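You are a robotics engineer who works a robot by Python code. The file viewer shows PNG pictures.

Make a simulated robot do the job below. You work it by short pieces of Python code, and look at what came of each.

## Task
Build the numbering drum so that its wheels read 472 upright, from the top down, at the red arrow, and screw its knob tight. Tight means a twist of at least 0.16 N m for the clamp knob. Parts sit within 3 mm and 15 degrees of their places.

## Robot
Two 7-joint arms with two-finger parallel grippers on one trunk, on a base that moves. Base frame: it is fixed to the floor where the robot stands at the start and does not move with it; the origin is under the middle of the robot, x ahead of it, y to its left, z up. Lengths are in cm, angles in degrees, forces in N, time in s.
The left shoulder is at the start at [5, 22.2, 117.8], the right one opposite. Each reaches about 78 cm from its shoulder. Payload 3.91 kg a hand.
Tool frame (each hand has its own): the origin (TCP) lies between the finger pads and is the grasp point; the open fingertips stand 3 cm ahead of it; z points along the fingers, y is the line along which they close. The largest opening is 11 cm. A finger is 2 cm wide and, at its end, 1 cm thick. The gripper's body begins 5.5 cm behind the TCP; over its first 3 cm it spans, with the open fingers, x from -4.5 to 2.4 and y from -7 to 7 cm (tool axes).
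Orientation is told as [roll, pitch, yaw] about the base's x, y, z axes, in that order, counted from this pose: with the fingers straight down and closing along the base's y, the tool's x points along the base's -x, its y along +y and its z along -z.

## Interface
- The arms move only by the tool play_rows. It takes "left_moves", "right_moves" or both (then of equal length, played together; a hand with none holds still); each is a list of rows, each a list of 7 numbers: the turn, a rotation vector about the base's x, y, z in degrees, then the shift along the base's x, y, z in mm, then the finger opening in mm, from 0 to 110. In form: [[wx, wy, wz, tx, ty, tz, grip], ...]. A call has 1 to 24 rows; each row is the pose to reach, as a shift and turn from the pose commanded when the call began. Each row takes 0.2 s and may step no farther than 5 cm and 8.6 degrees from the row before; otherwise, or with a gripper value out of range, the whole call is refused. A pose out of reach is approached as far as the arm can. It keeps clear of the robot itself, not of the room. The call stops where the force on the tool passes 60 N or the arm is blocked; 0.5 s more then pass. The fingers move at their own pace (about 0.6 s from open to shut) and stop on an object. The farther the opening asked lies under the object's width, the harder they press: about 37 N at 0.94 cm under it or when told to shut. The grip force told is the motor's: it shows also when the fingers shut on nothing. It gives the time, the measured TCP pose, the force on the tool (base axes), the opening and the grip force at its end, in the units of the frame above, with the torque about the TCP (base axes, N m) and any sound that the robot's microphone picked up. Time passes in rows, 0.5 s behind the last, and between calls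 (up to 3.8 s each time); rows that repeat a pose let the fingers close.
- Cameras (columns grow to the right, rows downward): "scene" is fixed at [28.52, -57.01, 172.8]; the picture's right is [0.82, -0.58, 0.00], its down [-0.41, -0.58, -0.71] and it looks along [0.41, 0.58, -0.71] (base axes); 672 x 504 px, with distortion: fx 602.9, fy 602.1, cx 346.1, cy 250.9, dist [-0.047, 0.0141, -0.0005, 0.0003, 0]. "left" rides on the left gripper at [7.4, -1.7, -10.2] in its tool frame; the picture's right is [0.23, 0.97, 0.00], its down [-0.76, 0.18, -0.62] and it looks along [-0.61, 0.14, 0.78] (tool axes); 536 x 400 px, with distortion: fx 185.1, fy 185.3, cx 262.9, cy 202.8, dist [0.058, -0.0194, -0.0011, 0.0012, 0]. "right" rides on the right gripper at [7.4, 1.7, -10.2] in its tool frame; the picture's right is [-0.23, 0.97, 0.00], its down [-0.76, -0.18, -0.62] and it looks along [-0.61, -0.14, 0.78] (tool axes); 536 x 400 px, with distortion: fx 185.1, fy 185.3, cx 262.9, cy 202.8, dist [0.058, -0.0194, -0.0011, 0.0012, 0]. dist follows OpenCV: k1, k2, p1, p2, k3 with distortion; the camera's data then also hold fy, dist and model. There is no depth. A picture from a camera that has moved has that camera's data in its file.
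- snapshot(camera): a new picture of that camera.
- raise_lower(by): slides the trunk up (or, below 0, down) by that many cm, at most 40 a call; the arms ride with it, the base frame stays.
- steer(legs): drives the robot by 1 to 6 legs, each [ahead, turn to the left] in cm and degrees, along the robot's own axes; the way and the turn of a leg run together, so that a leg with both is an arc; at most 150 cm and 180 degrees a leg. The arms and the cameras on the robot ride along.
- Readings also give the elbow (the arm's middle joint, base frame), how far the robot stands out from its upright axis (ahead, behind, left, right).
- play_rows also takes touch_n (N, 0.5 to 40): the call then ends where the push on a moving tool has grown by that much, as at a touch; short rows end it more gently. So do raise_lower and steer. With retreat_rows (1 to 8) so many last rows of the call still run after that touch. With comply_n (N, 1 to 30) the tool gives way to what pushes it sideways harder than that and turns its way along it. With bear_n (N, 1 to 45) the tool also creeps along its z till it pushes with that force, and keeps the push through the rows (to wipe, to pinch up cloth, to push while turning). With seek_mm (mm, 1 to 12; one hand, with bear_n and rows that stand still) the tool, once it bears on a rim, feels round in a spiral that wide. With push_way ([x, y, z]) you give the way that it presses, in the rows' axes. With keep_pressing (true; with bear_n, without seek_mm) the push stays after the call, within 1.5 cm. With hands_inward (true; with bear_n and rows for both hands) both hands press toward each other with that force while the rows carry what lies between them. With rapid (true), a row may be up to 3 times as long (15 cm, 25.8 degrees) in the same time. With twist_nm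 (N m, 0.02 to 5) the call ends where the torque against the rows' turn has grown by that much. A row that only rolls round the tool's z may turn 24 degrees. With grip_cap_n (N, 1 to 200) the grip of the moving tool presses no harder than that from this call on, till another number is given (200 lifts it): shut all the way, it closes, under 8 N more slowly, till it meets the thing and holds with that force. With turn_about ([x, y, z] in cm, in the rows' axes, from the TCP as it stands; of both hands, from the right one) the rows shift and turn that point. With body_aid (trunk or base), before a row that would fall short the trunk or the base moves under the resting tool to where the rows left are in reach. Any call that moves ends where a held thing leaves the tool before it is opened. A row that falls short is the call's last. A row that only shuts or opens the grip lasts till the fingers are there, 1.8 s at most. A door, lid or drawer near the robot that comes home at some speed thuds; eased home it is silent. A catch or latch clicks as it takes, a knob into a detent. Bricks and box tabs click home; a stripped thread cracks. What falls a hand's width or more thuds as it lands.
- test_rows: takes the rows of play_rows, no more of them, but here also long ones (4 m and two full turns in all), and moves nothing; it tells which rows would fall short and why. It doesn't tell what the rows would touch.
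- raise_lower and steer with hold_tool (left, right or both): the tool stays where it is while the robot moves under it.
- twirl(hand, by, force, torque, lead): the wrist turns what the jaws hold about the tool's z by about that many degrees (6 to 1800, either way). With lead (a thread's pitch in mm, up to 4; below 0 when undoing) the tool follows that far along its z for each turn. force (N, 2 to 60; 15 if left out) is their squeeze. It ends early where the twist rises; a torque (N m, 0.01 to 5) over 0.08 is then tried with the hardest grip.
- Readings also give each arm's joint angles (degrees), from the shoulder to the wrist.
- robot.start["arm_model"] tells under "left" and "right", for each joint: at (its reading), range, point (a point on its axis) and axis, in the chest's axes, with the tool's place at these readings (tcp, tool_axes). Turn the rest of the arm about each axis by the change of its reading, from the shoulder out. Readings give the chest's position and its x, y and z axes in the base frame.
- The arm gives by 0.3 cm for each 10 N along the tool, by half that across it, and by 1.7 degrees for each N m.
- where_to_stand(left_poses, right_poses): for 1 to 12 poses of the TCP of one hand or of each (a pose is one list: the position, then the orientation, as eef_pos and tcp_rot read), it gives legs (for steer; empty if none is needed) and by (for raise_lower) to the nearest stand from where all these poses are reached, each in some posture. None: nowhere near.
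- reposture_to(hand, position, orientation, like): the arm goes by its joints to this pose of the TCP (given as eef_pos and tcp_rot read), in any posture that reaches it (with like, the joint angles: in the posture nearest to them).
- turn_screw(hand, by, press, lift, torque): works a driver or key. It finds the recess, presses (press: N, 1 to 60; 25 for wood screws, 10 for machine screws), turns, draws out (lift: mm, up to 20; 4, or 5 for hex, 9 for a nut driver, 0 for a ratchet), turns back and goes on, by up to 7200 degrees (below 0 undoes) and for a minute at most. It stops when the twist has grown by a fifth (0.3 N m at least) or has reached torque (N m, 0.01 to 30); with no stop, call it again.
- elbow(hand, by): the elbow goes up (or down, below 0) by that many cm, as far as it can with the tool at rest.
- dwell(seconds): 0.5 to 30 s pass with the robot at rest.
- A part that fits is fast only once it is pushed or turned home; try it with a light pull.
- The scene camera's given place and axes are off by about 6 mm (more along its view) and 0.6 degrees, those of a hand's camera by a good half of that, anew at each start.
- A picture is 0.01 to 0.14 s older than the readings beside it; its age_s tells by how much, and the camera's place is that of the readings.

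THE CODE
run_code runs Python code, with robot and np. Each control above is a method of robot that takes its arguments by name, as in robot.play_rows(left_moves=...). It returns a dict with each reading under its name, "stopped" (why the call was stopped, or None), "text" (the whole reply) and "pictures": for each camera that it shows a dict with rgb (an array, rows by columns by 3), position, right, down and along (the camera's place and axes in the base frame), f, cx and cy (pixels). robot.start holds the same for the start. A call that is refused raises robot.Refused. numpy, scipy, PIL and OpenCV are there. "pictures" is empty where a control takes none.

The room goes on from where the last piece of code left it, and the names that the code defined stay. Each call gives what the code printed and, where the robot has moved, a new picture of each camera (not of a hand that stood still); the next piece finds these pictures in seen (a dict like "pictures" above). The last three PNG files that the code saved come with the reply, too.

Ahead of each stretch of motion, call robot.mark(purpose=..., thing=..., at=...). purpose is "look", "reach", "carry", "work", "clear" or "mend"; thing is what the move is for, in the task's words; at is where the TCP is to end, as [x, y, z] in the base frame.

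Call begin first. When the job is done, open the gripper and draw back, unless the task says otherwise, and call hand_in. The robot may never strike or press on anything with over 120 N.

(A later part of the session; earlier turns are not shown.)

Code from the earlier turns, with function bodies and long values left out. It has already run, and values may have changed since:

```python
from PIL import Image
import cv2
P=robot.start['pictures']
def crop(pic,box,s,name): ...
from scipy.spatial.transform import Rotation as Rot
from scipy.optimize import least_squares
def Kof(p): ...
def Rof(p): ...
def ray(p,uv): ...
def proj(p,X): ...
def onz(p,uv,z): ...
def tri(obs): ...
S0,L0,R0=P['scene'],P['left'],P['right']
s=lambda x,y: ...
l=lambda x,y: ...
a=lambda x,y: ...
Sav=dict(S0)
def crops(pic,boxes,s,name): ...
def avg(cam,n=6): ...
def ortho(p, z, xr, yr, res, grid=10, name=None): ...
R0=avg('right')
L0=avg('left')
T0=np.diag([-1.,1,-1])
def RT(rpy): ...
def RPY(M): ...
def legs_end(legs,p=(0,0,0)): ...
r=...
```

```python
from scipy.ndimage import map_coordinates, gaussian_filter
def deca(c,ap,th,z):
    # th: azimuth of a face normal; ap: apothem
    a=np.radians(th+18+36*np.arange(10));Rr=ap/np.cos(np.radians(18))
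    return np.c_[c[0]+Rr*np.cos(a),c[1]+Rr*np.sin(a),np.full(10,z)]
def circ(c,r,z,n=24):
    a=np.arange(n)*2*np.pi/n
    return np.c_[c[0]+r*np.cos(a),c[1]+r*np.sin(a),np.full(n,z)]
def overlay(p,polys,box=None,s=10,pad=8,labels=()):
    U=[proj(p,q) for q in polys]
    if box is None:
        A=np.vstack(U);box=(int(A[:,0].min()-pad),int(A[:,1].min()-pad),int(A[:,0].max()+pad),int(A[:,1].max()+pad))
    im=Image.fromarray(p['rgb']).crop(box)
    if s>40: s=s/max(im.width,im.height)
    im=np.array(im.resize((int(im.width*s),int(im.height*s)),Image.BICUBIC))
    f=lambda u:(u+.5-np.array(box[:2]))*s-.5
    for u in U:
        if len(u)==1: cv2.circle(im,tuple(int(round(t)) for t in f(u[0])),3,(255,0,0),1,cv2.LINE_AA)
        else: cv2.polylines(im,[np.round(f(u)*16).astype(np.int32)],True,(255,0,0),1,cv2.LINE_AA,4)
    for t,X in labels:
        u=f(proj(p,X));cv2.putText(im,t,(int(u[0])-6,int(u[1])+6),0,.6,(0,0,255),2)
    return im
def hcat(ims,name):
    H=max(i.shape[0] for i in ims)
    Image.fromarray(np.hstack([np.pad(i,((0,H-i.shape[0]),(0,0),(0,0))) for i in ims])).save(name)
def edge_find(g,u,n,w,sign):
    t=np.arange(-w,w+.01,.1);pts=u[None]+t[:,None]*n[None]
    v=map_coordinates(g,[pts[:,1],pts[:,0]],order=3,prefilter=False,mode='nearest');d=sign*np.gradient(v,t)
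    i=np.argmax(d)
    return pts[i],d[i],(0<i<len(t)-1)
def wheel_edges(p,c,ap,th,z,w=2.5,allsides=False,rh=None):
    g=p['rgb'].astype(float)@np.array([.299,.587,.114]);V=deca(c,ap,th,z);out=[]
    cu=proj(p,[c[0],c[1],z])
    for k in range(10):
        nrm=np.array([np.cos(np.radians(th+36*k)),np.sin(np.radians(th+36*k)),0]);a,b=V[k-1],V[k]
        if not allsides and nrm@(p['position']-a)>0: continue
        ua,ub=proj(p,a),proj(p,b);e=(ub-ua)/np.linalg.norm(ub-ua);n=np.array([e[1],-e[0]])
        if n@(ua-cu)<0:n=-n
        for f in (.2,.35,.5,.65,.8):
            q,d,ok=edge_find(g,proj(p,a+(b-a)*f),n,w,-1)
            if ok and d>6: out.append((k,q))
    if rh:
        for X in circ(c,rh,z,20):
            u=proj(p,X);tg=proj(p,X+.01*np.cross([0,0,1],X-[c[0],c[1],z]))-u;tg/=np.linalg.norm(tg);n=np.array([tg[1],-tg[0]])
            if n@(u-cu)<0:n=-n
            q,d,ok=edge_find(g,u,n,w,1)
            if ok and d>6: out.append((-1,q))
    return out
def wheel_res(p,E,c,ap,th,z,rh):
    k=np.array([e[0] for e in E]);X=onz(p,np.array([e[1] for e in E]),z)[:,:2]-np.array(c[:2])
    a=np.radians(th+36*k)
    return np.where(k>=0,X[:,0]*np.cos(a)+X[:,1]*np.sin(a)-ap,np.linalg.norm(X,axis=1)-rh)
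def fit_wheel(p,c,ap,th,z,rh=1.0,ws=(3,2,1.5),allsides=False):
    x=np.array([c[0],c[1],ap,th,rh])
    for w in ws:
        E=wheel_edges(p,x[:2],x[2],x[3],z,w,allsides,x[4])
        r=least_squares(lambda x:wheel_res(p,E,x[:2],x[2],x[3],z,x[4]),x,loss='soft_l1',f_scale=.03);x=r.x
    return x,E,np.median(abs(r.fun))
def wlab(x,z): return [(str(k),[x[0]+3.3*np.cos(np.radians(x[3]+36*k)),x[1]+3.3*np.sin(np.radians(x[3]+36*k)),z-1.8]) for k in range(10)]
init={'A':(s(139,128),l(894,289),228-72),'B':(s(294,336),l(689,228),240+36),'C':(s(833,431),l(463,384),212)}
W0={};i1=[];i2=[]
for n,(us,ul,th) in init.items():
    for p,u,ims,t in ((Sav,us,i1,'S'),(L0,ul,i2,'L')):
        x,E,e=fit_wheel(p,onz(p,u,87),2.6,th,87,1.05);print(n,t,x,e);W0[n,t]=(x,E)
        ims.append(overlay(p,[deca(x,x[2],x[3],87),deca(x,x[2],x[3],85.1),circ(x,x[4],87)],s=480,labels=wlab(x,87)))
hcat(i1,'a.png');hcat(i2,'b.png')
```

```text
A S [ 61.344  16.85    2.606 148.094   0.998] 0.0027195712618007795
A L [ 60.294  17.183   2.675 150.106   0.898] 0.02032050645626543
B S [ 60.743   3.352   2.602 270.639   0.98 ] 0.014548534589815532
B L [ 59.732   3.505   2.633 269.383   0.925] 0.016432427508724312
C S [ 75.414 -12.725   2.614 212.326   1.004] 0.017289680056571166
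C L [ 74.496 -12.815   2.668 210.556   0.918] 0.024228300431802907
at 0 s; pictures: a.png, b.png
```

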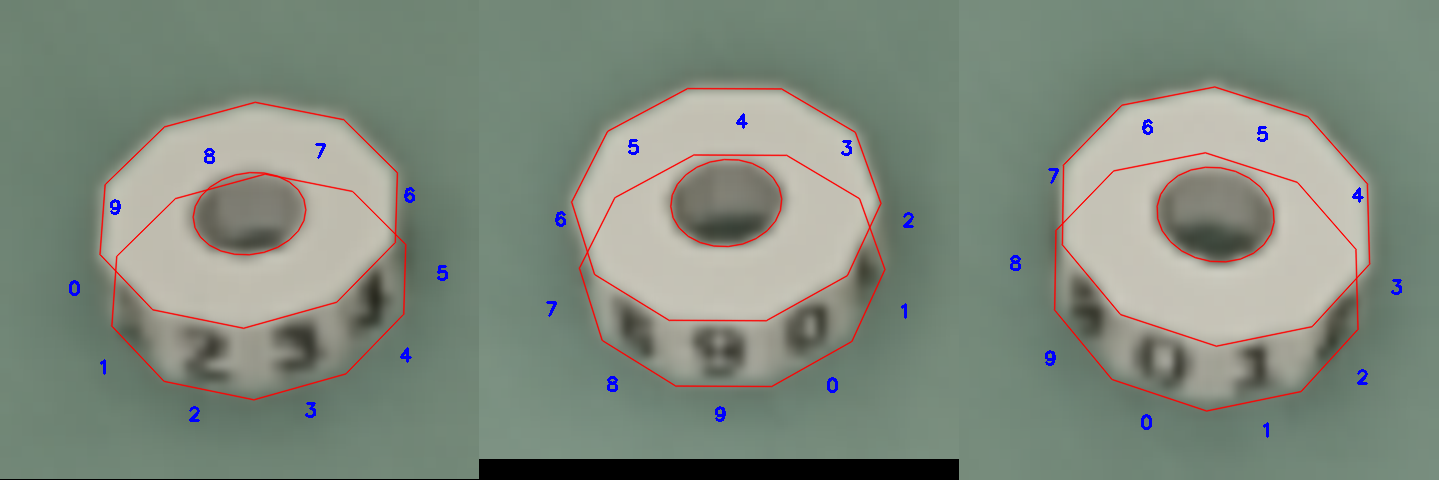

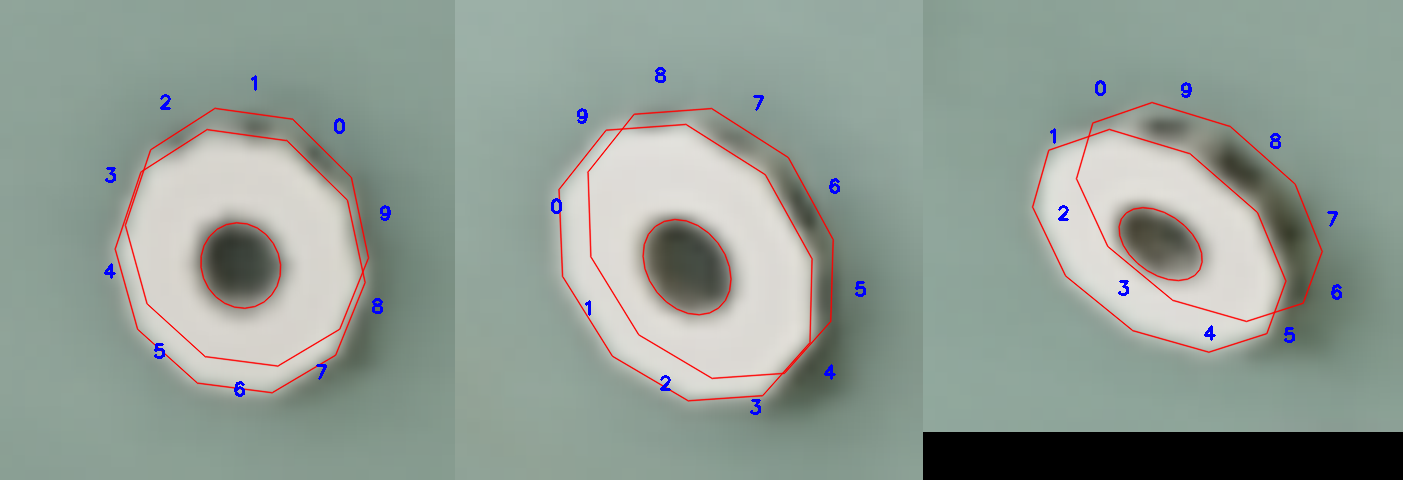

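```python
AM=robot.start['arm_model']
def fk(h,q,chest=(np.zeros(3),np.eye(3))):
    m=AM[h];R=np.eye(3);t=np.zeros(3);pts=[]
    for i in range(7):
        p=np.array(m['point'][i]);ax=np.array(m['axis'][i]);ax=ax/np.linalg.norm(ax)
        pts.append(R@p+t)
        Ri=Rot.from_rotvec(ax*np.radians(q[i]-m['at'][i])).as_matrix()
        t=t+R@(p-Ri@p);R=R@Ri
    c,C=chest
    return c+C@(R@np.array(m['tcp'])+t),C@R@np.array(m['tool_axes']).T,np.array(pts)@C.T+c
def Rz(a): return Rot.from_euler('z',a,degrees=True).as_matrix()
def ik(h,pos,M,chest,q0=None):
    m=AM[h];lo,hi=np.array(m['range']).T;q0=np.clip(m['at'] if q0 is None else q0,lo+1,hi-1)
    def f(q):
        p,R,_=fk(h,q,chest);return np.r_[p-pos,np.degrees(Rot.from_matrix(R@M.T).as_rotvec())*.3,(q-q0)*.002,((q-(lo+hi)/2)/(hi-lo)*2)**6*.2]
    r=least_squares(f,q0,bounds=(lo,hi));return r.x,np.linalg.norm(r.fun[:6])
print(fk('left',robot.start['left_joint angles'],(np.array([.07,.02,117.77]),np.eye(3)))[0])
for hd in (0,10):
  ch=(np.array([30,-34,117.8]),Rz(hd))
  for n,p,y in (('C',[75,-13,88.5],86),('B',[60,3.4,88.5],0),('A',[61,17,88.5],94),('post',[66.5,-26,91],-20),('postup',[66.5,-26,100],-20)):
    q,e=ik('left',np.array(p),RT([0,0,y]),ch);print(hd,n,q.round(),round(e,2),fk('left',q,ch)[2][3].round())
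for hd,z in ((45,117.8),(55,117.8),(50,110)):
  ch=(np.array([30,-34,z]),Rz(hd))
  for n,p,o in (('knob',[108.3,-14.8,87.7],[0,-50,35]),('knob',[108.4,-14.8,87.8],[0,-45,40]),('set',[84,-30,87.8],[0,-45,35]),('set',[85,-29,88.5],[0,0,35]),('post',[66.5,-26,97],[0,0,35]),('post',[66.5,-26,100],[0,0,35])):
    q,e=ik('right',np.array(p),RT(o),ch);pts=fk('right',q,ch)[2];print(hd,z,n,q.round(),round(e,2),pts[3].round(),pts[5].round())
print(legs_end([[10,-56],[28,0],[10,58]],(0.01,0.22,0.1)))
# card top corner: lies above the line of its right edge
for z in (109,110,111,112,113): print(z,onz(S0,a(1043,557),z),onz(S0,a(336,53),z))
```

```text
[ 51.851  20.976 131.549]
0 C [ 112.  -23.  147.   91. -115.  -54.   39.] 3.43 [ 61. -22. 127.]
0 B [ 111.  -15.  133.  124.  -87.  -48. -103.] 0.01 [ 63. -18. 127.]
0 A [ 95.   2. 114. 102. -90. -65.  -8.] 0.0 [ 65.  -9. 120.]
0 post [ 111.  -23.  147.   95. -106.  -76.  -75.] 14.15 [ 62. -22. 126.]
0 postup [ 128.  -23.  147.  104. -113.  -81.  -74.] 14.61 [ 58. -22. 134.]
10 C [ 103.  -23.  147.   64. -126.  -68.   53.] 6.29 [ 60. -17. 122.]
10 B [117. -19. 145. 117. -99. -40. -91.] 0.01 [ 58. -15. 129.]
10 A [ 98.  -8. 119.  95. -96. -61.   0.] 0.0 [ 61.  -8. 121.]
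10 post [  76.  -23.  147.    2. -142. -108.   -7.] 14.2 [ 59. -17. 110.]
10 postup [  88.  -23.  147.    2. -136. -115.   -6.] 15.31 [ 60. -17. 115.]
45 117.8 knob [  73.   40.  -98.   46. -120.   22. -138.] 0.0 [ 78. -43. 111.] [ 96. -23. 100.]
45 117.8 knob [  74.   39.  -95.   40.  -97.   26. -166.] 0.02 [ 78. -42. 111.] [ 98. -23. 101.]
45 117.8 set [  -6.   73.  -23.  126. -164.   55. -110.] 0.03 [ 70. -66. 108.] [ 73. -38. 101.]
45 117.8 set [  72.   67.  -87.   99.  -99.   78. -137.] 0.0 [ 77. -56. 114.] [ 85. -29. 108.]
45 117.8 post [ 84.  61. -87. 134. -94.  90. -97.] 0.0 [ 78. -52. 116.] [ 67. -26. 116.]
45 117.8 post [ 90.  61. -87. 134. -88.  92. -97.] 0.0 [ 78. -52. 118.] [ 67. -26. 119.]
55 117.8 knob [  66.   60.  -89.   61. -133.   25. -127.] 0.0 [ 80. -44. 111.] [ 96. -23. 100.]
55 117.8 knob [  72.   59.  -96.   57. -108.   24. -151.] 0.01 [ 80. -43. 112.] [ 98. -23. 101.]
55 117.8 set [ 113.  106. -147.  131. -164.   49. -103.] 0.86 [ 71. -64. 113.] [ 74. -38. 102.]
55 117.8 set [  70.   84.  -88.  107.  -98.   73. -136.] 0.0 [ 78. -56. 116.] [ 85. -29. 108.]
55 117.8 post [ 80.  77. -84. 142. -95.  89. -94.] 0.01 [ 79. -52. 116.] [ 67. -26. 116.]
55 117.8 post [ 86.  77. -82. 142. -88.  93. -94.] 0.01 [ 79. -52. 117.] [ 67. -26. 119.]
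50 110 knob [  79.   56.  -92.   64. -123.   34. -137.] 0.0 [ 80. -46. 106.] [ 96. -23. 100.]
50 110 knob [  81.   55.  -93.   59. -106.   35. -156.] 0.01 [ 80. -45. 107.] [ 98. -23. 101.]
50 110 set [  74.   98.  -98.  137. -152.   54. -102.] 0.01 [ 72. -65. 110.] [ 73. -38. 101.]
50 110 set [  80.   78.  -83.  107.  -93.   88. -136.] 0.0 [ 77. -57. 109.] [ 85. -29. 108.]
50 110 post [ 99.  68. -85. 137. -78.  97. -95.] 0.0 [ 79. -52. 112.] [ 67. -26. 116.]
50 110 post [106.  67. -86. 135. -72.  99. -95.] 0.0 [ 79. -52. 114.] [ 67. -26. 119.]
[ 32.74  -31.795   2.1  ]
109 [102.723 -15.084 109.   ] [104.533  28.195 109.   ]
110 [101.56  -15.741 110.   ] [103.341  26.86  110.   ]
111 [100.397 -16.398 111.   ] [102.15   25.524 111.   ]
112 [ 99.234 -17.055 112.   ] [100.959  24.189 112.   ]
113 [ 98.071 -17.713 113.   ] [ 99.767  22.853 113.   ]
at 0 s; pictures: none, as the robot has not moved
```

```python
for hd in (0,10):
  ch=(np.array([30,-34,117.8]),Rz(hd))
  for seed in ([80,40,-80,90,-80,80,0],[80,40,-80,90,100,-80,0]):
   for n,p,y in (('Cup',[75,-13,100],86),('C',[75,-13,88.5],86),('B',[60,3.4,88.5],0),('A',[61,17,88.5],94),('post',[66.5,-26,91],-20),('postup',[66.5,-26,100],16)):
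    q,e=ik('left',np.array(p),RT([0,0,y]),ch,seed);print(hd,n,q.round(),round(e,2),fk('left',q,ch)[2][3].round())
# what would the arm do by rows, from where it stands (same relative move)
r=robot.test_rows(left_moves=[[0,0,86,-70,0,-316,80],[0,0,86,-70,0,-430,80],[0,0,-20,-153,-130,-316,80]]);print(r['text'])
```

```text
0 Cup [ 94.  48. -93. 102. -88.  90. -40.] 0.0 [ 56.   9. 119.]
0 C [  79.   46.  -94.   98. -100.   79.  -41.] 0.0 [ 57.   8. 113.]
0 B [  68.   90.  -90.  124. -103.   72. -144.] 0.0 [ 37.  18. 117.]
0 A [ 69.  96. -90. 102. -92.  69. -80.] 0.0 [ 34.  18. 118.]
0 post [  85.   31. -100.  114.  -99.   80. -116.] 0.0 [ 61.   2. 115.]
0 postup [ 95.  32. -93. 116. -87.  88. -81.] 0.0 [ 61.   2. 120.]
0 Cup [ 95.  48. -94. 102.  93. -89. 140.] 0.0 [ 56.   9. 119.]
0 C [ 71.  46. -84.  98.  76. -84. 138.] 0.0 [ 56.   8. 111.]
0 B [ 68.  90. -90. 124.  77. -72.  36.] 0.0 [ 37.  18. 117.]
0 A [ 69.  96. -91. 102.  88. -69. 100.] 0.0 [ 34.  18. 118.]
0 post [ 80.  32. -94. 114.  78. -85.  63.] 0.0 [ 61.   2. 113.]
0 postup [ 96.  32. -94. 116.  94. -87.  99.] 0.0 [ 61.   2. 120.]
10 Cup [ 94.  32. -93.  91. -87.  89. -46.] 0.0 [ 54.   7. 120.]
10 C [ 80.  31. -96.  87. -98.  79. -46.] 0.0 [ 55.   7. 113.]
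10 B [  76.   73.  -95.  117. -102.   76. -144.] 0.0 [ 36.  18. 115.]
10 A [ 72.  79. -88.  95. -95.  74. -79.] 0.0 [ 33.  18. 115.]
10 post [  86.   18. -100.  104.  -97.   80. -123.] 0.0 [ 58.   1. 115.]
10 postup [ 95.  19. -93. 106. -86.  88. -87.] 0.0 [ 58.   2. 120.]
10 Cup [ 96.  32. -96.  91.  95. -87. 134.] 0.0 [ 54.   7. 120.]
10 C [ 75.  31. -88.  87.  77. -84. 133.] 0.0 [ 54.   7. 111.]
10 B [ 70.  73. -89. 117.  77. -77.  35.] 0.0 [ 36.  18. 114.]
10 A [ 71.  79. -87.  95.  85. -75. 101.] 0.0 [ 33.  18. 115.]
10 post [ 82.  19. -96. 104.  80. -84.  56.] 0.0 [ 58.   1. 113.]
10 postup [ 96.  19. -95. 106.  95. -86.  92.] 0.0 [ 58.   1. 121.]
left hand would fall short: row 1, 2, 3 (row 1: the arm would meet the robot's body; short by 24.4 cm and 65.0 degrees; another posture of the arm reaches the last pose; with body_aid the robot looks for a place from which the rows are in reach)
at 0 s; pictures: scene
```

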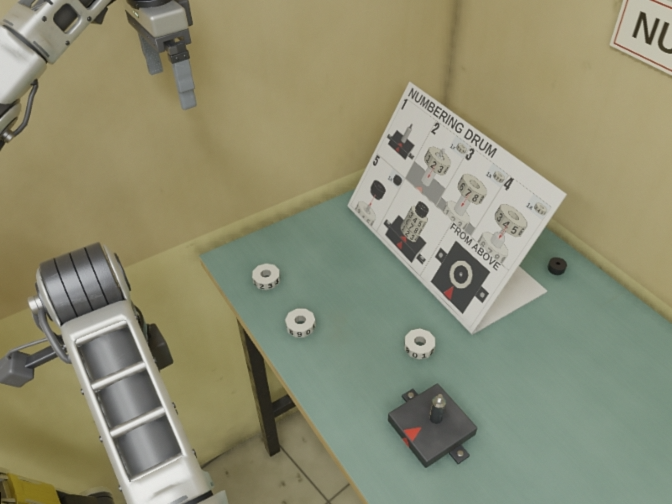

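```python
sol=least_squares(lambda v:legs_end([[8,v[0]],[v[1],0],[8,10-v[0]]],(0.01,0.22,0.1))[:2]-[29.5,-34.5],[-57,30]).x
legs=[[8,round(sol[0],1)],[round(sol[1],1),0],[8,round(10-sol[0],1)]];print(legs)
robot.mark(purpose='reach',thing='first wheel (to read 2)',at=[77,-5,131.6])
r=robot.steer(legs=legs);print(r['text']);last=r
```

```text
[[8, np.float64(-60.0)], [np.float64(32.1), 0], [8, np.float64(70.0)]]
clock: 7.9
left_eef_pos: [76.37, -2.66, 131.55]
left_tcp_rot: [-0.1, -0.2, 12.0]
left_wrist_force: [-0.7, -0.4, 0.1]
left_moment: [0.01, -0.01, 0.01]
left_finger_gap: 11.0
left_finger_force: 0.0
left_joint angles: [133.7, -16.0, 121.3, 34.5, -127.6, -115.2, -15.3]
left_elbow: [52.94, -13.0, 137.17]
right_eef_pos: [62.16, -45.27, 117.26]
right_tcp_rot: [0.0, 0.0, 11.9]
right_wrist_force: [-0.8, -0.5, 0.5]
right_moment: [0.0, -0.01, -0.01]
right_finger_gap: 10.96
right_finger_force: 0.0
right_joint angles: [101.6, 48.6, -60.5, 125.0, -59.3, 115.2, -94.4]
right_elbow: [63.86, -70.93, 123.18]
trunk travel left (down, up): [-42.0, 6.3]
robot x, y, heading: [30.2, -33.93, 11.7]
stands out: [56.2, 29.3, 29.3, 50.3]
chest position: [30.13, -33.81, 117.7]
chest axes: [[0.9781, 0.2082, 0.0004], [-0.2082, 0.9781, 0.0001], [-0.0003, -0.0001, 1.0]]
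at 8 s; pictures: scene, right, left
```

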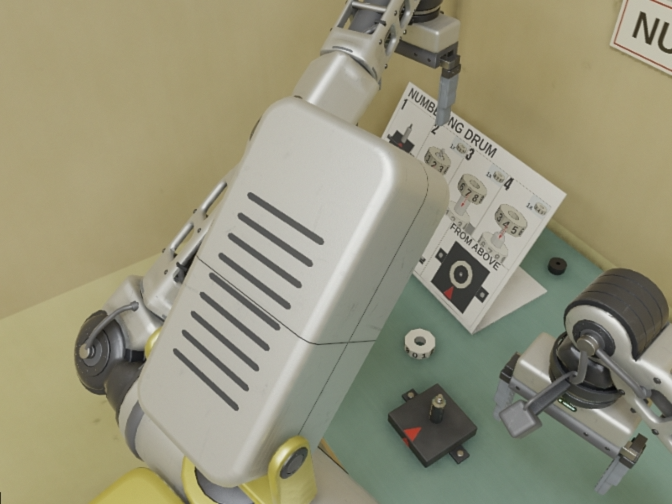

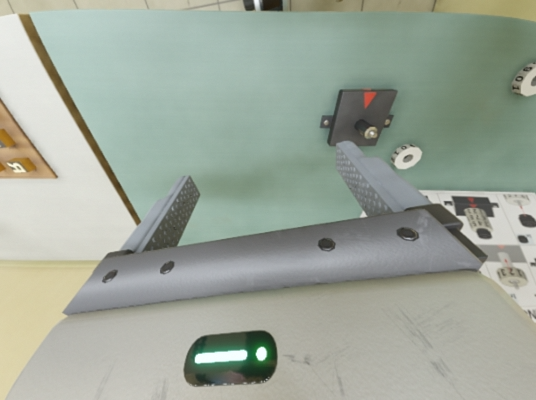

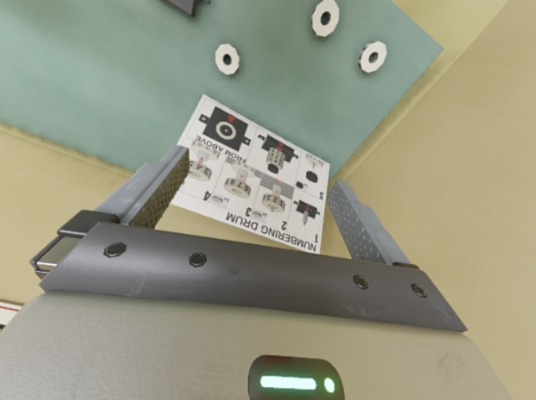

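```python
L1=avg('left');R1=avg('right')
ims=[]
for n,p,u,t in (('A',L1,(373,57),'L1'),('B',L1,(325,17),'L1'),('C',L1,(227,59),'L1'),('C',R1,(407,157),'R1')):
    x,E,e=fit_wheel(p,onz(p,u,87),2.6,W0[n,'S'][0][3],87,1.0);print(n,t,x,e);W0[n,t]=(x,E)
    ims.append(overlay(p,[deca(x,x[2],x[3],87),deca(x,x[2],x[3],85),circ(x,x[4],87)],s=400,labels=wlab(x,87)))
hcat(ims,'a.png')
cen=lambda p,x,z=87:proj(p,[x[0],x[1],z])
for n in 'ABC':
    print(n,tri([(L0,cen(L0,W0[n,'L'][0])),(L1,cen(L1,W0[n,'L1'][0]))]))
print(tri([(R1,cen(R1,W0['C','R1'][0])),(L1,cen(L1,W0['C','L1'][0]))]))
print('card TL',tri([(L1,(320,254)),(S0,a(336,53))]),'BL',tri([(L1,(330,166)),(S0,a(57,610))]),'BR',tri([(L1,(204,94)),(S0,a(617,1190))]))
crops(R1,[(310,80,430,180)],9,'b.png')
def chest(r): return np.array(r['chest position']),np.array(r['chest axes']).T
ch=chest(last);q0=np.array(last['left_joint angles'])
for seed in ([80,40,-80,90,-80,80,0],[80,40,-80,90,100,-80,0]):
    q,e=ik('left',np.array([74.8,-12.9,101]),RT([0,0,50]),ch,seed);print(q.round(),e)
    for f in np.linspace(0,1,11):
        p,R,pts=fk('left',q0+(q-q0)*f,ch);print('  ',p.round(),R[:,2].round(2),pts[3].round())
```

```text
A L1 [ 60.261  17.312   2.627 148.196   0.963] 0.01591711343664759
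B L1 [ 59.662   3.608   2.639 270.676   0.975] 0.008776923882148013
C L1 [ 74.489 -12.739   2.657 211.774   0.944] 0.008681836245839625
C R1 [ 74.357 -12.561   2.651 212.03    0.986] 0.00454976294254239
A (array([60.268, 17.213, 87.173]), [array([0.068, 0.115]), array([-0.009, -0.178])])
B (array([59.687,  3.567, 87.188]), [array([0.034, 0.043]), array([-0.008, -0.077])])
C (array([ 74.463, -12.745,  87.09 ]), [array([0.078, 0.07 ]), array([-0.05 , -0.133])])
(array([ 74.391, -12.685,  87.12 ]), [array([-0.321,  0.384]), array([ 0.28 , -0.355])])
card TL (array([103.193,  27.39 , 109.571]), [array([-1.38 ,  1.204]), array([-2.346,  1.01 ])]) BL (array([87.039, 26.654, 84.877]), [array([-1.68 ,  0.351]), array([-2.296, -0.601])]) BR (array([ 84.15 , -16.28 ,  85.879]), [array([-1.229,  1.088]), array([-2.315,  0.567])])
[ 95.  29. -93.  89. -85.  90. -82.] 0.0016509212400896312
   [ 76.  -3. 131.] [ 0.  0. -1.] [ 53. -13. 137.]
   [ 77.  13. 134.] [ 0.22  0.35 -0.91] [ 54. -10. 136.]
   [ 72.  26. 141.] [ 0.22  0.76 -0.62] [ 54.  -8. 136.]
   [ 63.  32. 153.] [ 0.05  0.99 -0.13] [ 54.  -5. 134.]
   [ 56.  28. 166.] [-0.12  0.89  0.44] [ 55.  -4. 133.]
   [ 55.  15. 176.] [-0.11  0.45  0.88] [ 55.  -2. 132.]
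   [ 62.  -3. 177.] [ 0.14 -0.13  0.98] [ 55.  -0. 130.]
   [ 73. -18. 166.] [ 0.5  -0.6   0.63] [ 55.   2. 128.]
   [ 82. -25. 145.] [ 0.7  -0.72 -0.05] [ 55.   3. 125.]
   [ 83. -22. 120.] [ 0.52 -0.46 -0.72] [ 55.   5. 123.]
   [ 75. -13. 101.] [ 0. -0. -1.] [ 54.   7. 120.]
[ 97.  29. -95.  89.  96. -88.  98.] 0.001844255196406991
   [ 76.  -3. 131.] [ 0.  0. -1.] [ 53. -13. 137.]
   [ 77.   4. 133.] [ 0.21 -0.07 -0.98] [ 54. -10. 136.]
   [ 76.  11. 136.] [ 0.46 -0.01 -0.89] [ 54.  -8. 136.]
   [ 74.  16. 142.] [ 0.66  0.16 -0.73] [ 54.  -6. 135.]
   [ 73.  17. 149.] [ 0.8   0.33 -0.51] [ 55.  -4. 134.]
   [ 73.  13. 154.] [ 0.87  0.39 -0.3 ] [ 55.  -2. 132.]
   [ 76.   5. 155.] [ 0.93  0.33 -0.19] [ 55.  -0. 130.]
   [ 81.  -4. 149.] [ 0.94  0.19 -0.27] [ 55.   1. 128.]
   [ 85. -11. 136.] [ 0.84  0.07 -0.54] [ 55.   3. 126.]
   [ 83. -14. 118.] [ 0.52  0.02 -0.85] [ 55.   5. 123.]
   [ 75. -13. 101.] [-0. -0. -1.] [ 54.   7. 121.]
at 8 s; pictures: a.png, b.png
```

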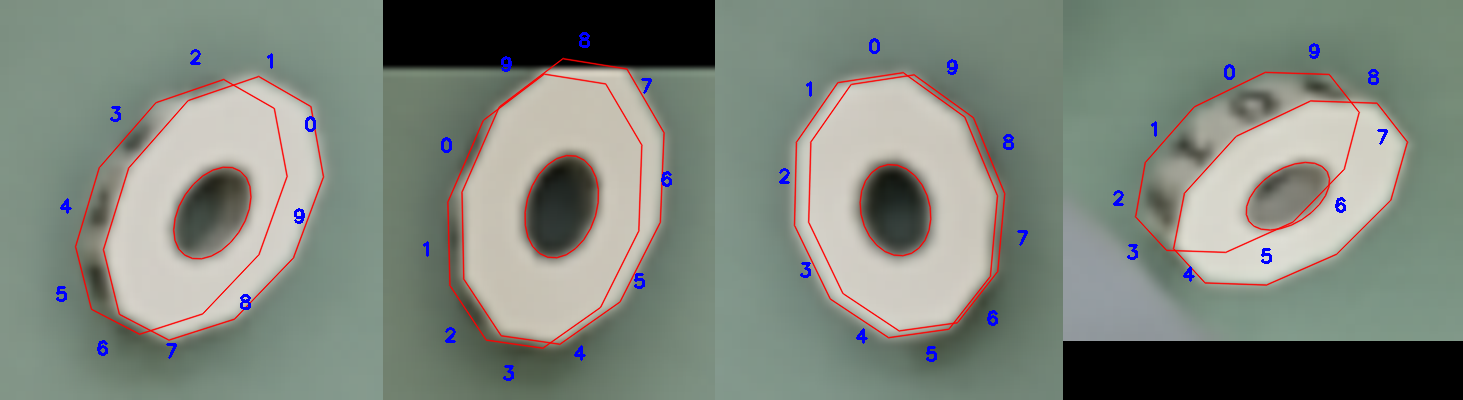

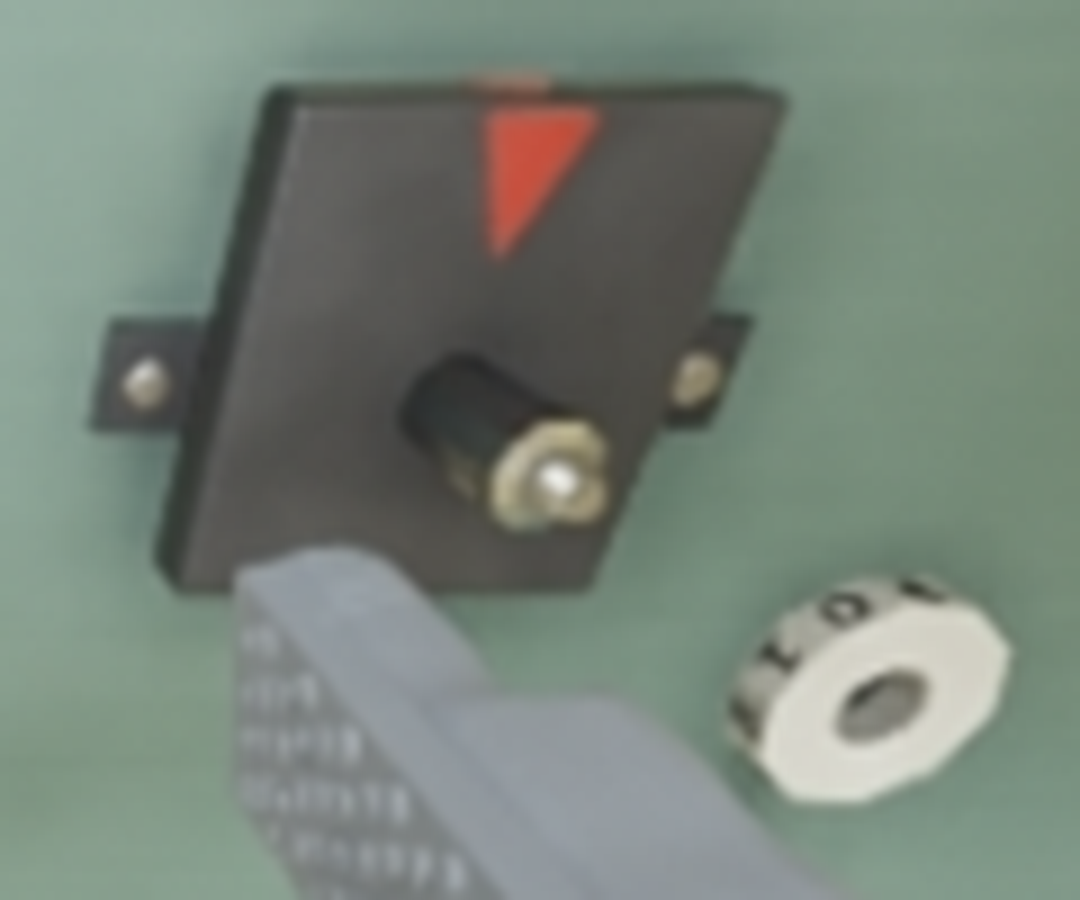

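```python
q,e=ik('left',np.array([74.45,-12.72,103]),RT([0,0,86]),ch,[90,30,-90,90,96,-88,130]);print(q.round())
robot.mark(purpose='reach',thing='first wheel (to read 2)',at=[74.45,-12.72,88.6])
try:
    r=robot.reposture_to(hand='left',position=[74.45,-12.72,103],orientation=[0,0,86],like=[float(v) for v in q]);print(r['text']);last=r
except robot.Refused as ex: print('refused',ex)
```

```text
[101.  30. -97.  90.  99. -89. 133.]
clock: 14.6
left_eef_pos: [74.38, -12.69, 102.95]
left_tcp_rot: [0.1, -0.1, 86.3]
left_wrist_force: [0.0, 0.5, 0.2]
left_moment: [-0.03, -0.02, -0.01]
left_finger_gap: 11.0
left_finger_force: 0.0
left_joint angles: [98.5, 29.7, -94.2, 89.8, 97.4, -90.2, 134.1]
left_elbow: [53.63, 7.04, 121.85]
right_eef_pos: [62.2, -45.24, 117.27]
right_tcp_rot: [0.0, 0.0, 11.9]
right_wrist_force: [0.6, -0.6, 0.5]
right_moment: [-0.01, 0.0, -0.04]
right_finger_gap: 10.96
right_finger_force: 0.1
right_joint angles: [101.6, 48.6, -60.5, 125.1, -59.4, 115.2, -94.4]
right_elbow: [63.86, -70.93, 123.18]
trunk travel left (down, up): [-42.0, 6.3]
robot x, y, heading: [30.21, -33.92, 11.7]
stands out: [54.8, 29.3, 41.5, 50.3]
chest position: [30.2, -33.71, 117.82]
chest axes: [[0.978, 0.2085, 0.0], [-0.2085, 0.978, 0.0001], [0.0, -0.0001, 1.0]]
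at 15 s; pictures: scene, left
```

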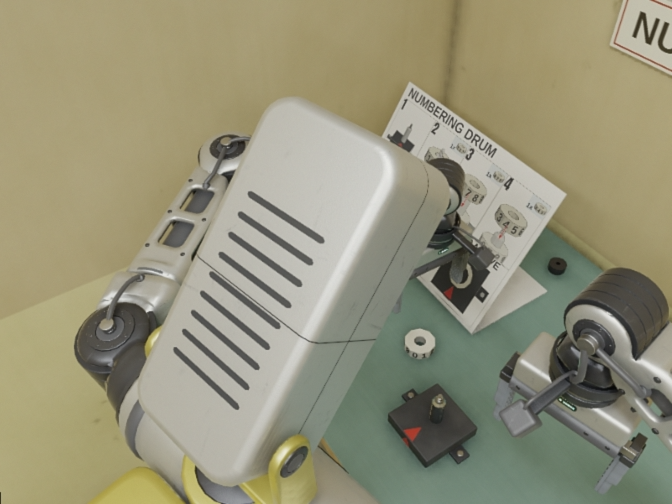

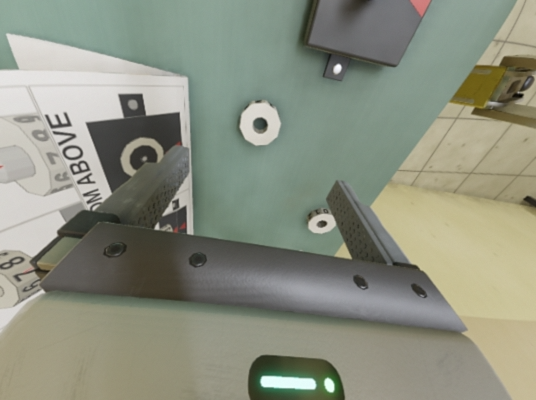

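```python
L2=avg('left')
ims=[]
for n,p,u,t in (('C',L2,(260,124),'L2'),):
    x,E,e=fit_wheel(p,onz(p,u,87.1),2.6,W0[n,'S'][0][3],87.1,1.0);print(n,t,x,e);W0[n,t]=(x,E)
    ims.append(overlay(p,[deca(x,x[2],x[3],87.1),deca(x,x[2],x[3],85.1),circ(x,x[4],87.1)],s=600,labels=wlab(x,87.1)))
def pose(r,h): return np.array(r[h+'_eef_pos']),RT(r[h+'_tcp_rot'])
p,M=pose(last,'left')
print('cam in tool',M.T@(L2['position']-p),Rof(L2)@M)
p0,M0=pose(robot.start,'left');print(M0.T@(L0['position']-p0), M0.T@(P['left']['position']-p0))
def fingers(p,M,gap):
    return [np.array([[-1,sg*gap/2,3],[1,sg*gap/2,3],[1,sg*gap/2,0],[-1,sg*gap/2,0]])@M.T+p for sg in (-1,1)]
for F in fingers(p,M,11): ims.append(overlay(L2,[F],s=600,pad=20))
hcat(ims,'a.png')
crops(L2,[(290,0,536,140)],5,'b.png')
```

```text
C L2 [ 74.882 -12.717   2.633 211.881   1.012] 0.01153556652724208
cam in tool [  7.434  -1.747 -10.136] [[ 0.226  0.974  0.002]
 [-0.761  0.178 -0.624]
 [-0.608  0.14   0.782]]
[ 7.39 -1.75 -9.93] [ 7.39 -1.75 -9.93]
at 15 s; pictures: a.png, b.png
```

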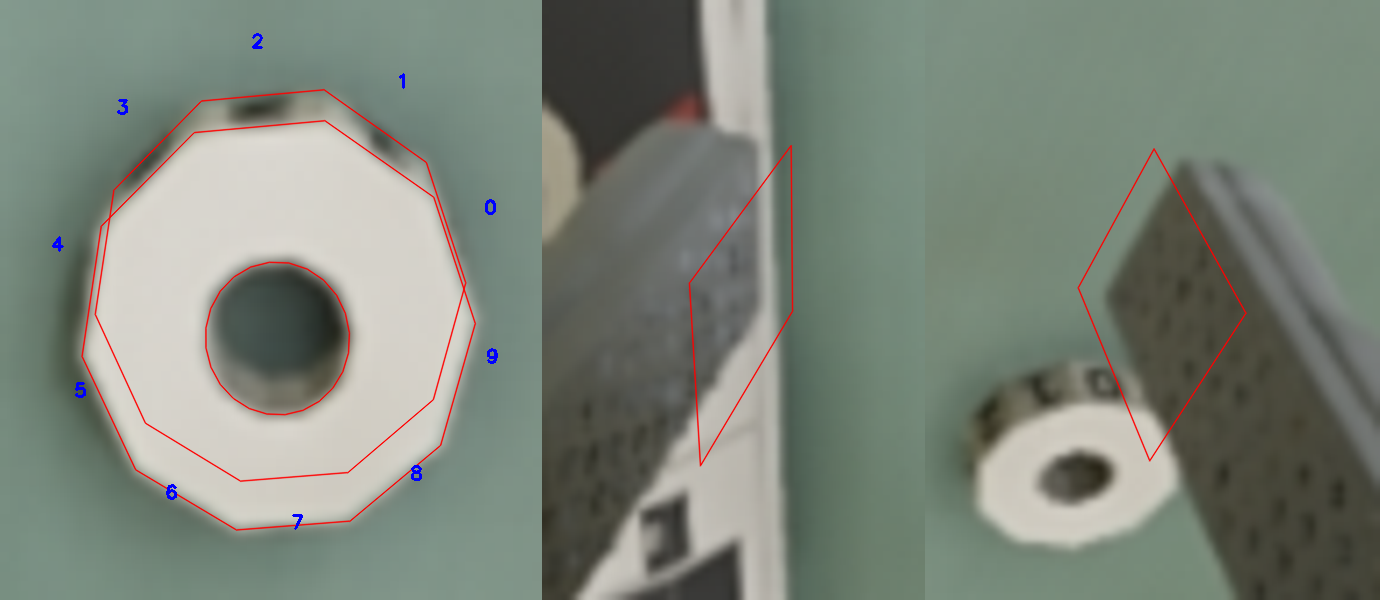

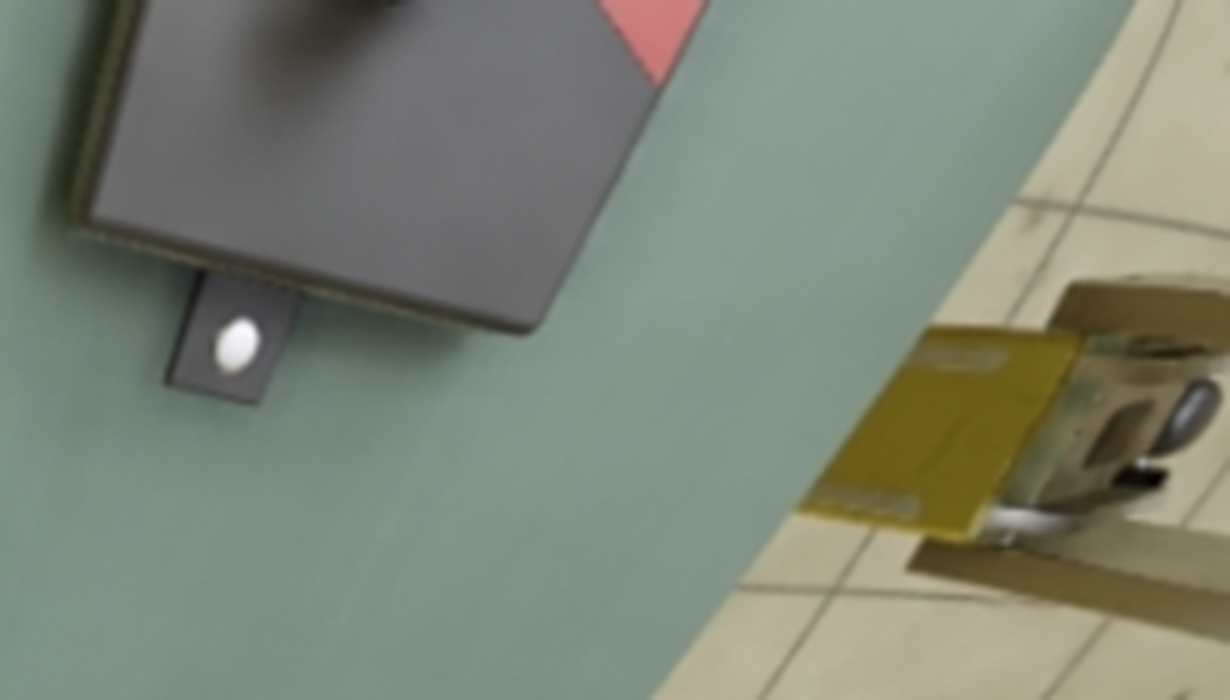

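```python
def corr(p,e):
    # e: shift (cm) and turn (deg) in the camera's own axes
    R=Rof(p);q=dict(p);q['position']=p['position']+R.T@e[:3]
    R2=Rot.from_rotvec(np.radians(e[3:6])).as_matrix().T@R
    q['right'],q['down'],q['along']=R2;return q
def shiftw(p,e):
    q=dict(p);q['position']=p['position']+e[:3];R2=Rof(p)@Rot.from_rotvec(np.radians(e[3:6])).as_matrix().T
    q['right'],q['down'],q['along']=R2;return q
x,E,e=fit_wheel(L2,onz(L2,(322,224),87.1),2.6,270.5,87.1,1.0,ws=(2,1.5,1.5));print(x,e);W0['B','L2']=(x,E)
VIEWS={'S':(Sav,'scene'),'L':(L0,'left'),'L1':(L1,'left'),'L2':(L2,'left'),'R1':(R1,'right')}
WOBS=[(n,t,W0[n,t][1]) for (n,t) in W0]
r1=lambda x,y:(310+x/9-.5,80+y/9-.5)
l2=lambda x,y:(290+x/5-.5,y/5-.5)
POBS={'screwL':[('S',s(791,675)),('L',l(332,241)),('R1',r1(696,378)),('L2',l2(237,346))],
 'screwR':[('S',s(1013,937)),('R1',r1(146,383))],
 'arrow':[('S',s(838,820)),('L',l(186,170)),('R1',r1(495,264))],
 'arrowL':[('S',s(757,832)),('L',l(193,123)),('R1',r1(604,108)),('L2',l2(659,91))],
 'arrowR':[('S',s(797,886)),('L',l(149,115)),('R1',r1(485,108))],
 'cardBR':[('S',a(617,1190)),('L1',(204,94)),('L2',(187,75))]}
def BA(verbose=True):
    cams=['scene','left','right'];vs=list(VIEWS);wn=sorted({o[0] for o in WOBS});pn=list(POBS)
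    x0=[np.zeros(18),np.zeros(6*len(vs)),[87.1,2.6,1.0,0,0,0]]
    for n in wn: x0.append(WINIT[n])
    for n in pn: x0.append(tri([(VIEWS[t][0],u) for t,u in POBS[n]])[0])
    x0=np.concatenate(x0)
    def un(x):
        ce={c:x[6*i:6*i+6] for i,c in enumerate(cams)};o=18
        ve={t:x[o+6*i:o+6*i+6] for i,t in enumerate(vs)};o+=6*len(vs)
        g=x[o:o+6];o+=6
        w={n:x[o+3*i:o+3*i+3] for i,n in enumerate(wn)};o+=3*len(wn)
        pt={n:x[o+3*i:o+3*i+3] for i,n in enumerate(pn)}
        V={t:shiftw(corr(VIEWS[t][0],ce[VIEWS[t][1]]),ve[t]) for t in vs}
        return ce,ve,g,w,pt,V
    def f(x):
        ce,ve,g,w,pt,V=un(x);res=[]
        for c in cams: res.append(ce[c]/(np.array([.5,.5,.9,.5,.5,.5])*(1 if c=='scene' else .55)))
        for t in vs: res.append(ve[t]/np.array([.06,.06,.06,.08,.08,.08]))
        res.append(g[3:]/.2)
        for n,t,E in WOBS:
            p=V[t];k=p['f']/np.linalg.norm(p['position']-[w[n][0],w[n][1],g[0]]);b=g[3+cams.index(VIEWS[t][1])]/k
            rr=wheel_res(p,E,w[n],g[1]+b,w[n][2],g[0],g[2]-b)*k/.4
            res.append(np.sign(rr)*np.sqrt(2*(np.sqrt(1+rr*rr*4)-1))/2)
        for n in pn:
            for t,u in POBS[n]: res.append((proj(V[t],pt[n])-u)/.6)
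        return np.concatenate(res)
    r=least_squares(f,x0,x_scale='jac');sd=np.sqrt(np.diag(np.linalg.inv(r.jac.T@r.jac)))
    out=un(r.x);sdo=un(sd)
    if verbose:
        print('cost',r.cost)
        for k in (0,3,4):
            for n in out[k]: print(n,out[k][n],'+-',sdo[k][n].round(2))
        print('g',out[2],sdo[2])
    return out
WINIT={'A':[60.3,17.2,148.5],'B':[59.7,3.6,270.5],'C':[74.5,-12.7,212]}
CE,VE,G,WH,PT,VV=BA()
```

```text
[ 60.115   3.584   2.631 272.261   0.958] 0.022195311436439713
cost 30.513835393756448
scene [-0.097 -0.06  -0.867 -0.04  -0.317  0.134] +- [0.33 0.35 0.33 0.19 0.18 0.15]
left [ 0.055  0.016  0.312 -0.134  0.059 -0.09 ] +- [0.13 0.19 0.23 0.14 0.12 0.13]
right [ 0.189  0.127  0.351 -0.085 -0.051  0.124] +- [0.19 0.22 0.28 0.23 0.2  0.22]
A [ 60.577  17.337 148.759] +- [0.13 0.1  1.91]
B [ 60.001   3.711 271.078] +- [0.12 0.09 1.61]
C [ 74.757 -12.515 212.011] +- [0.1  0.09 1.22]
screwL [ 66.903 -19.655  86.023] +- [0.13 0.12 0.31]
screwR [ 66.493 -32.114  86.29 ] +- [0.42 0.35 1.1 ]
arrow [ 63.924 -25.764  87.676] +- [0.14 0.13 0.32]
arrowL [ 61.237 -24.544  87.689] +- [0.14 0.13 0.3 ]
arrowR [ 61.194 -26.821  87.567] +- [0.14 0.14 0.32]
cardBR [ 84.229 -16.085  85.341] +- [0.14 0.11 0.39]
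g [87.023  2.6    1.006  0.064  0.169  0.093] [0.296 0.02  0.018 0.098 0.068 0.085]
at 15 s; pictures: none, as the robot has not moved
```

```python
from scipy.spatial.transform import Slerp
from scipy.ndimage import gaussian_filter1d
CMD={'left':[np.array([74.45,-12.72,103.]),RT([0,0,86]),110.],'right':[*pose(last,'right'),110.]}
def plan(h,wps,v=3.0,w=7.5,smooth=1.5,nmin=2):
    """wps: (pos, rpy or matrix, grip); one flowing path, eased at both ends"""
    p0,M0,g0=CMD[h];Ps=[p0];Ms=[M0];Gs=[g0]
    for p,o,g in wps: Ps.append(np.array(p,float));Ms.append(RT(o) if np.ndim(o)==1 else o);Gs.append(g)
    Ps=np.array(Ps);RV=np.array([np.degrees(Rot.from_matrix(M@M0.T).as_rotvec()) for M in Ms])
    d=[max(np.linalg.norm(Ps[i+1]-Ps[i])/v,np.degrees(Rot.from_matrix(Ms[i+1]@Ms[i].T).magnitude())/w,abs(Gs[i+1]-Gs[i])/40,.01) for i in range(len(wps))]
    T=np.r_[0,np.cumsum(d)];tt=np.linspace(0,T[-1],801);Y=np.c_[RV,(Ps-p0)*10,Gs]
    Z=np.array([np.interp(tt,T,Y[:,k]) for k in range(7)]).T
    if len(wps)>1 and smooth:
        sg=smooth/v/T[-1]*800;Zp=np.vstack([2*Z[0]-Z[:0:-1],Z,2*Z[-1]-Z[-2::-1]])
        Z[:,:6]=gaussian_filter1d(Zp,sg,axis=0)[800:1601,:6]
    n=int(min(24,max(nmin,np.ceil(T[-1]+1.5))))
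    sp=np.ones(n)
    if n>=6: sp[[0,-1]]=.45;sp[[1,-2]]=.8
    elif n>=3: sp[[0,-1]]=.6
    u=np.cumsum(sp)/sp.sum()*T[-1]
    rows=np.array([np.interp(u,tt,Z[:,k]) for k in range(7)]).T;rows[-1]=Y[-1]
    return rows.round(3).tolist(),[Ps[-1],Ms[-1],Gs[-1]]
def show(r,h):
    print({k:r[k] for k in r if k.startswith(h) or k in('clock','stopped','chest position')})
    ex={k:r[k] for k in r if k not in robot.start}
    if ex: print('  ',ex)
def go(h,wps,extra=(),test=False,v=3.0,w=7.5,smooth=1.5,nmin=2,**kw):
    global last
    rows,end=plan(h,wps,v,w,smooth,nmin)
    for g in extra: rows.append(rows[-1][:6]+[g]);end[2]=g
    t=robot.test_rows(**{h+'_moves':rows})
    if test or 'would fall short' in t['text']: print('TEST',len(rows),t['text']);return None
    r=robot.play_rows(**{h+'_moves':rows},**kw);last=r
    CMD[h]=end
    if r['stopped'] or 'bear_n' in kw or 'comply_n' in kw: CMD[h]=[*pose(r,h),end[2]]
    show(r,h);return r
def grip(h,g,**kw):
    global last
    r=robot.play_rows(**{h+'_moves':[[0,0,0,0,0,0,g]]},**kw);last=r;CMD[h][2]=g;show(r,h);return r
go('left',[([74.76,-12.52,90.8],[0,0,86],68)],test=True)
```

```text
TEST 6 every row is in reach
at 15 s; pictures: scene
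```

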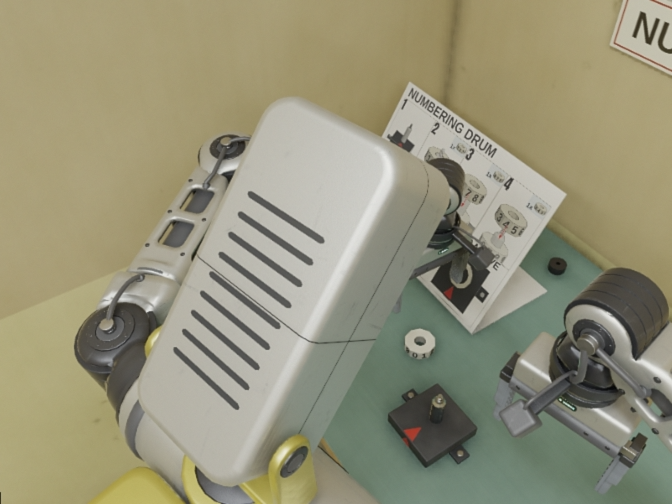

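```python
go('left',[([74.76,-12.52,89.3],[0,0,86],68)])
L3=avg('left');rL3=last
pc=corr(L3,CE['left'])
x,E,e=fit_wheel(pc,WH['C'],2.6,212,87.0,1.0,ws=(6,3,2));print(x,e);W0['C','L3']=(x,E)
p,M=pose(last,'left');print('cam in tool',M.T@(L3['position']-p))
hcat([overlay(pc,[deca(x,x[2],x[3],87),deca(x,x[2],x[3],85),circ(x,x[4],87)]+fingers(p,M,last['left_finger_gap']),s=1200,pad=20)],'a.png')
```

```text
{'stopped': None, 'clock': 16.3, 'left_eef_pos': [74.86, -12.41, 89.48], 'left_tcp_rot': [0.1, 0.1, 85.9], 'left_wrist_force': [0.7, 0.3, -0.2], 'left_moment': [0.03, 0.05, 0.01], 'left_finger_gap': 6.8, 'left_finger_force': 0.1, 'left_joint angles': [86.0, 27.9, -101.3, 86.4, 87.4, -76.6, 132.9], 'left_elbow': [54.51, 6.48, 115.38], "left joints allow a turn about the tool's z of": [300.0, -40.0], 'chest position': [30.09, -33.77, 117.44]}
   {"left joints allow a turn about the tool's z of": [300.0, -40.0]}
[ 74.895 -12.547   2.6   212.106   1.028] 0.007980469598647844
cam in tool [ 7.548 -1.916 -9.92 ]
at 16 s; pictures: scene, left, a.png
```

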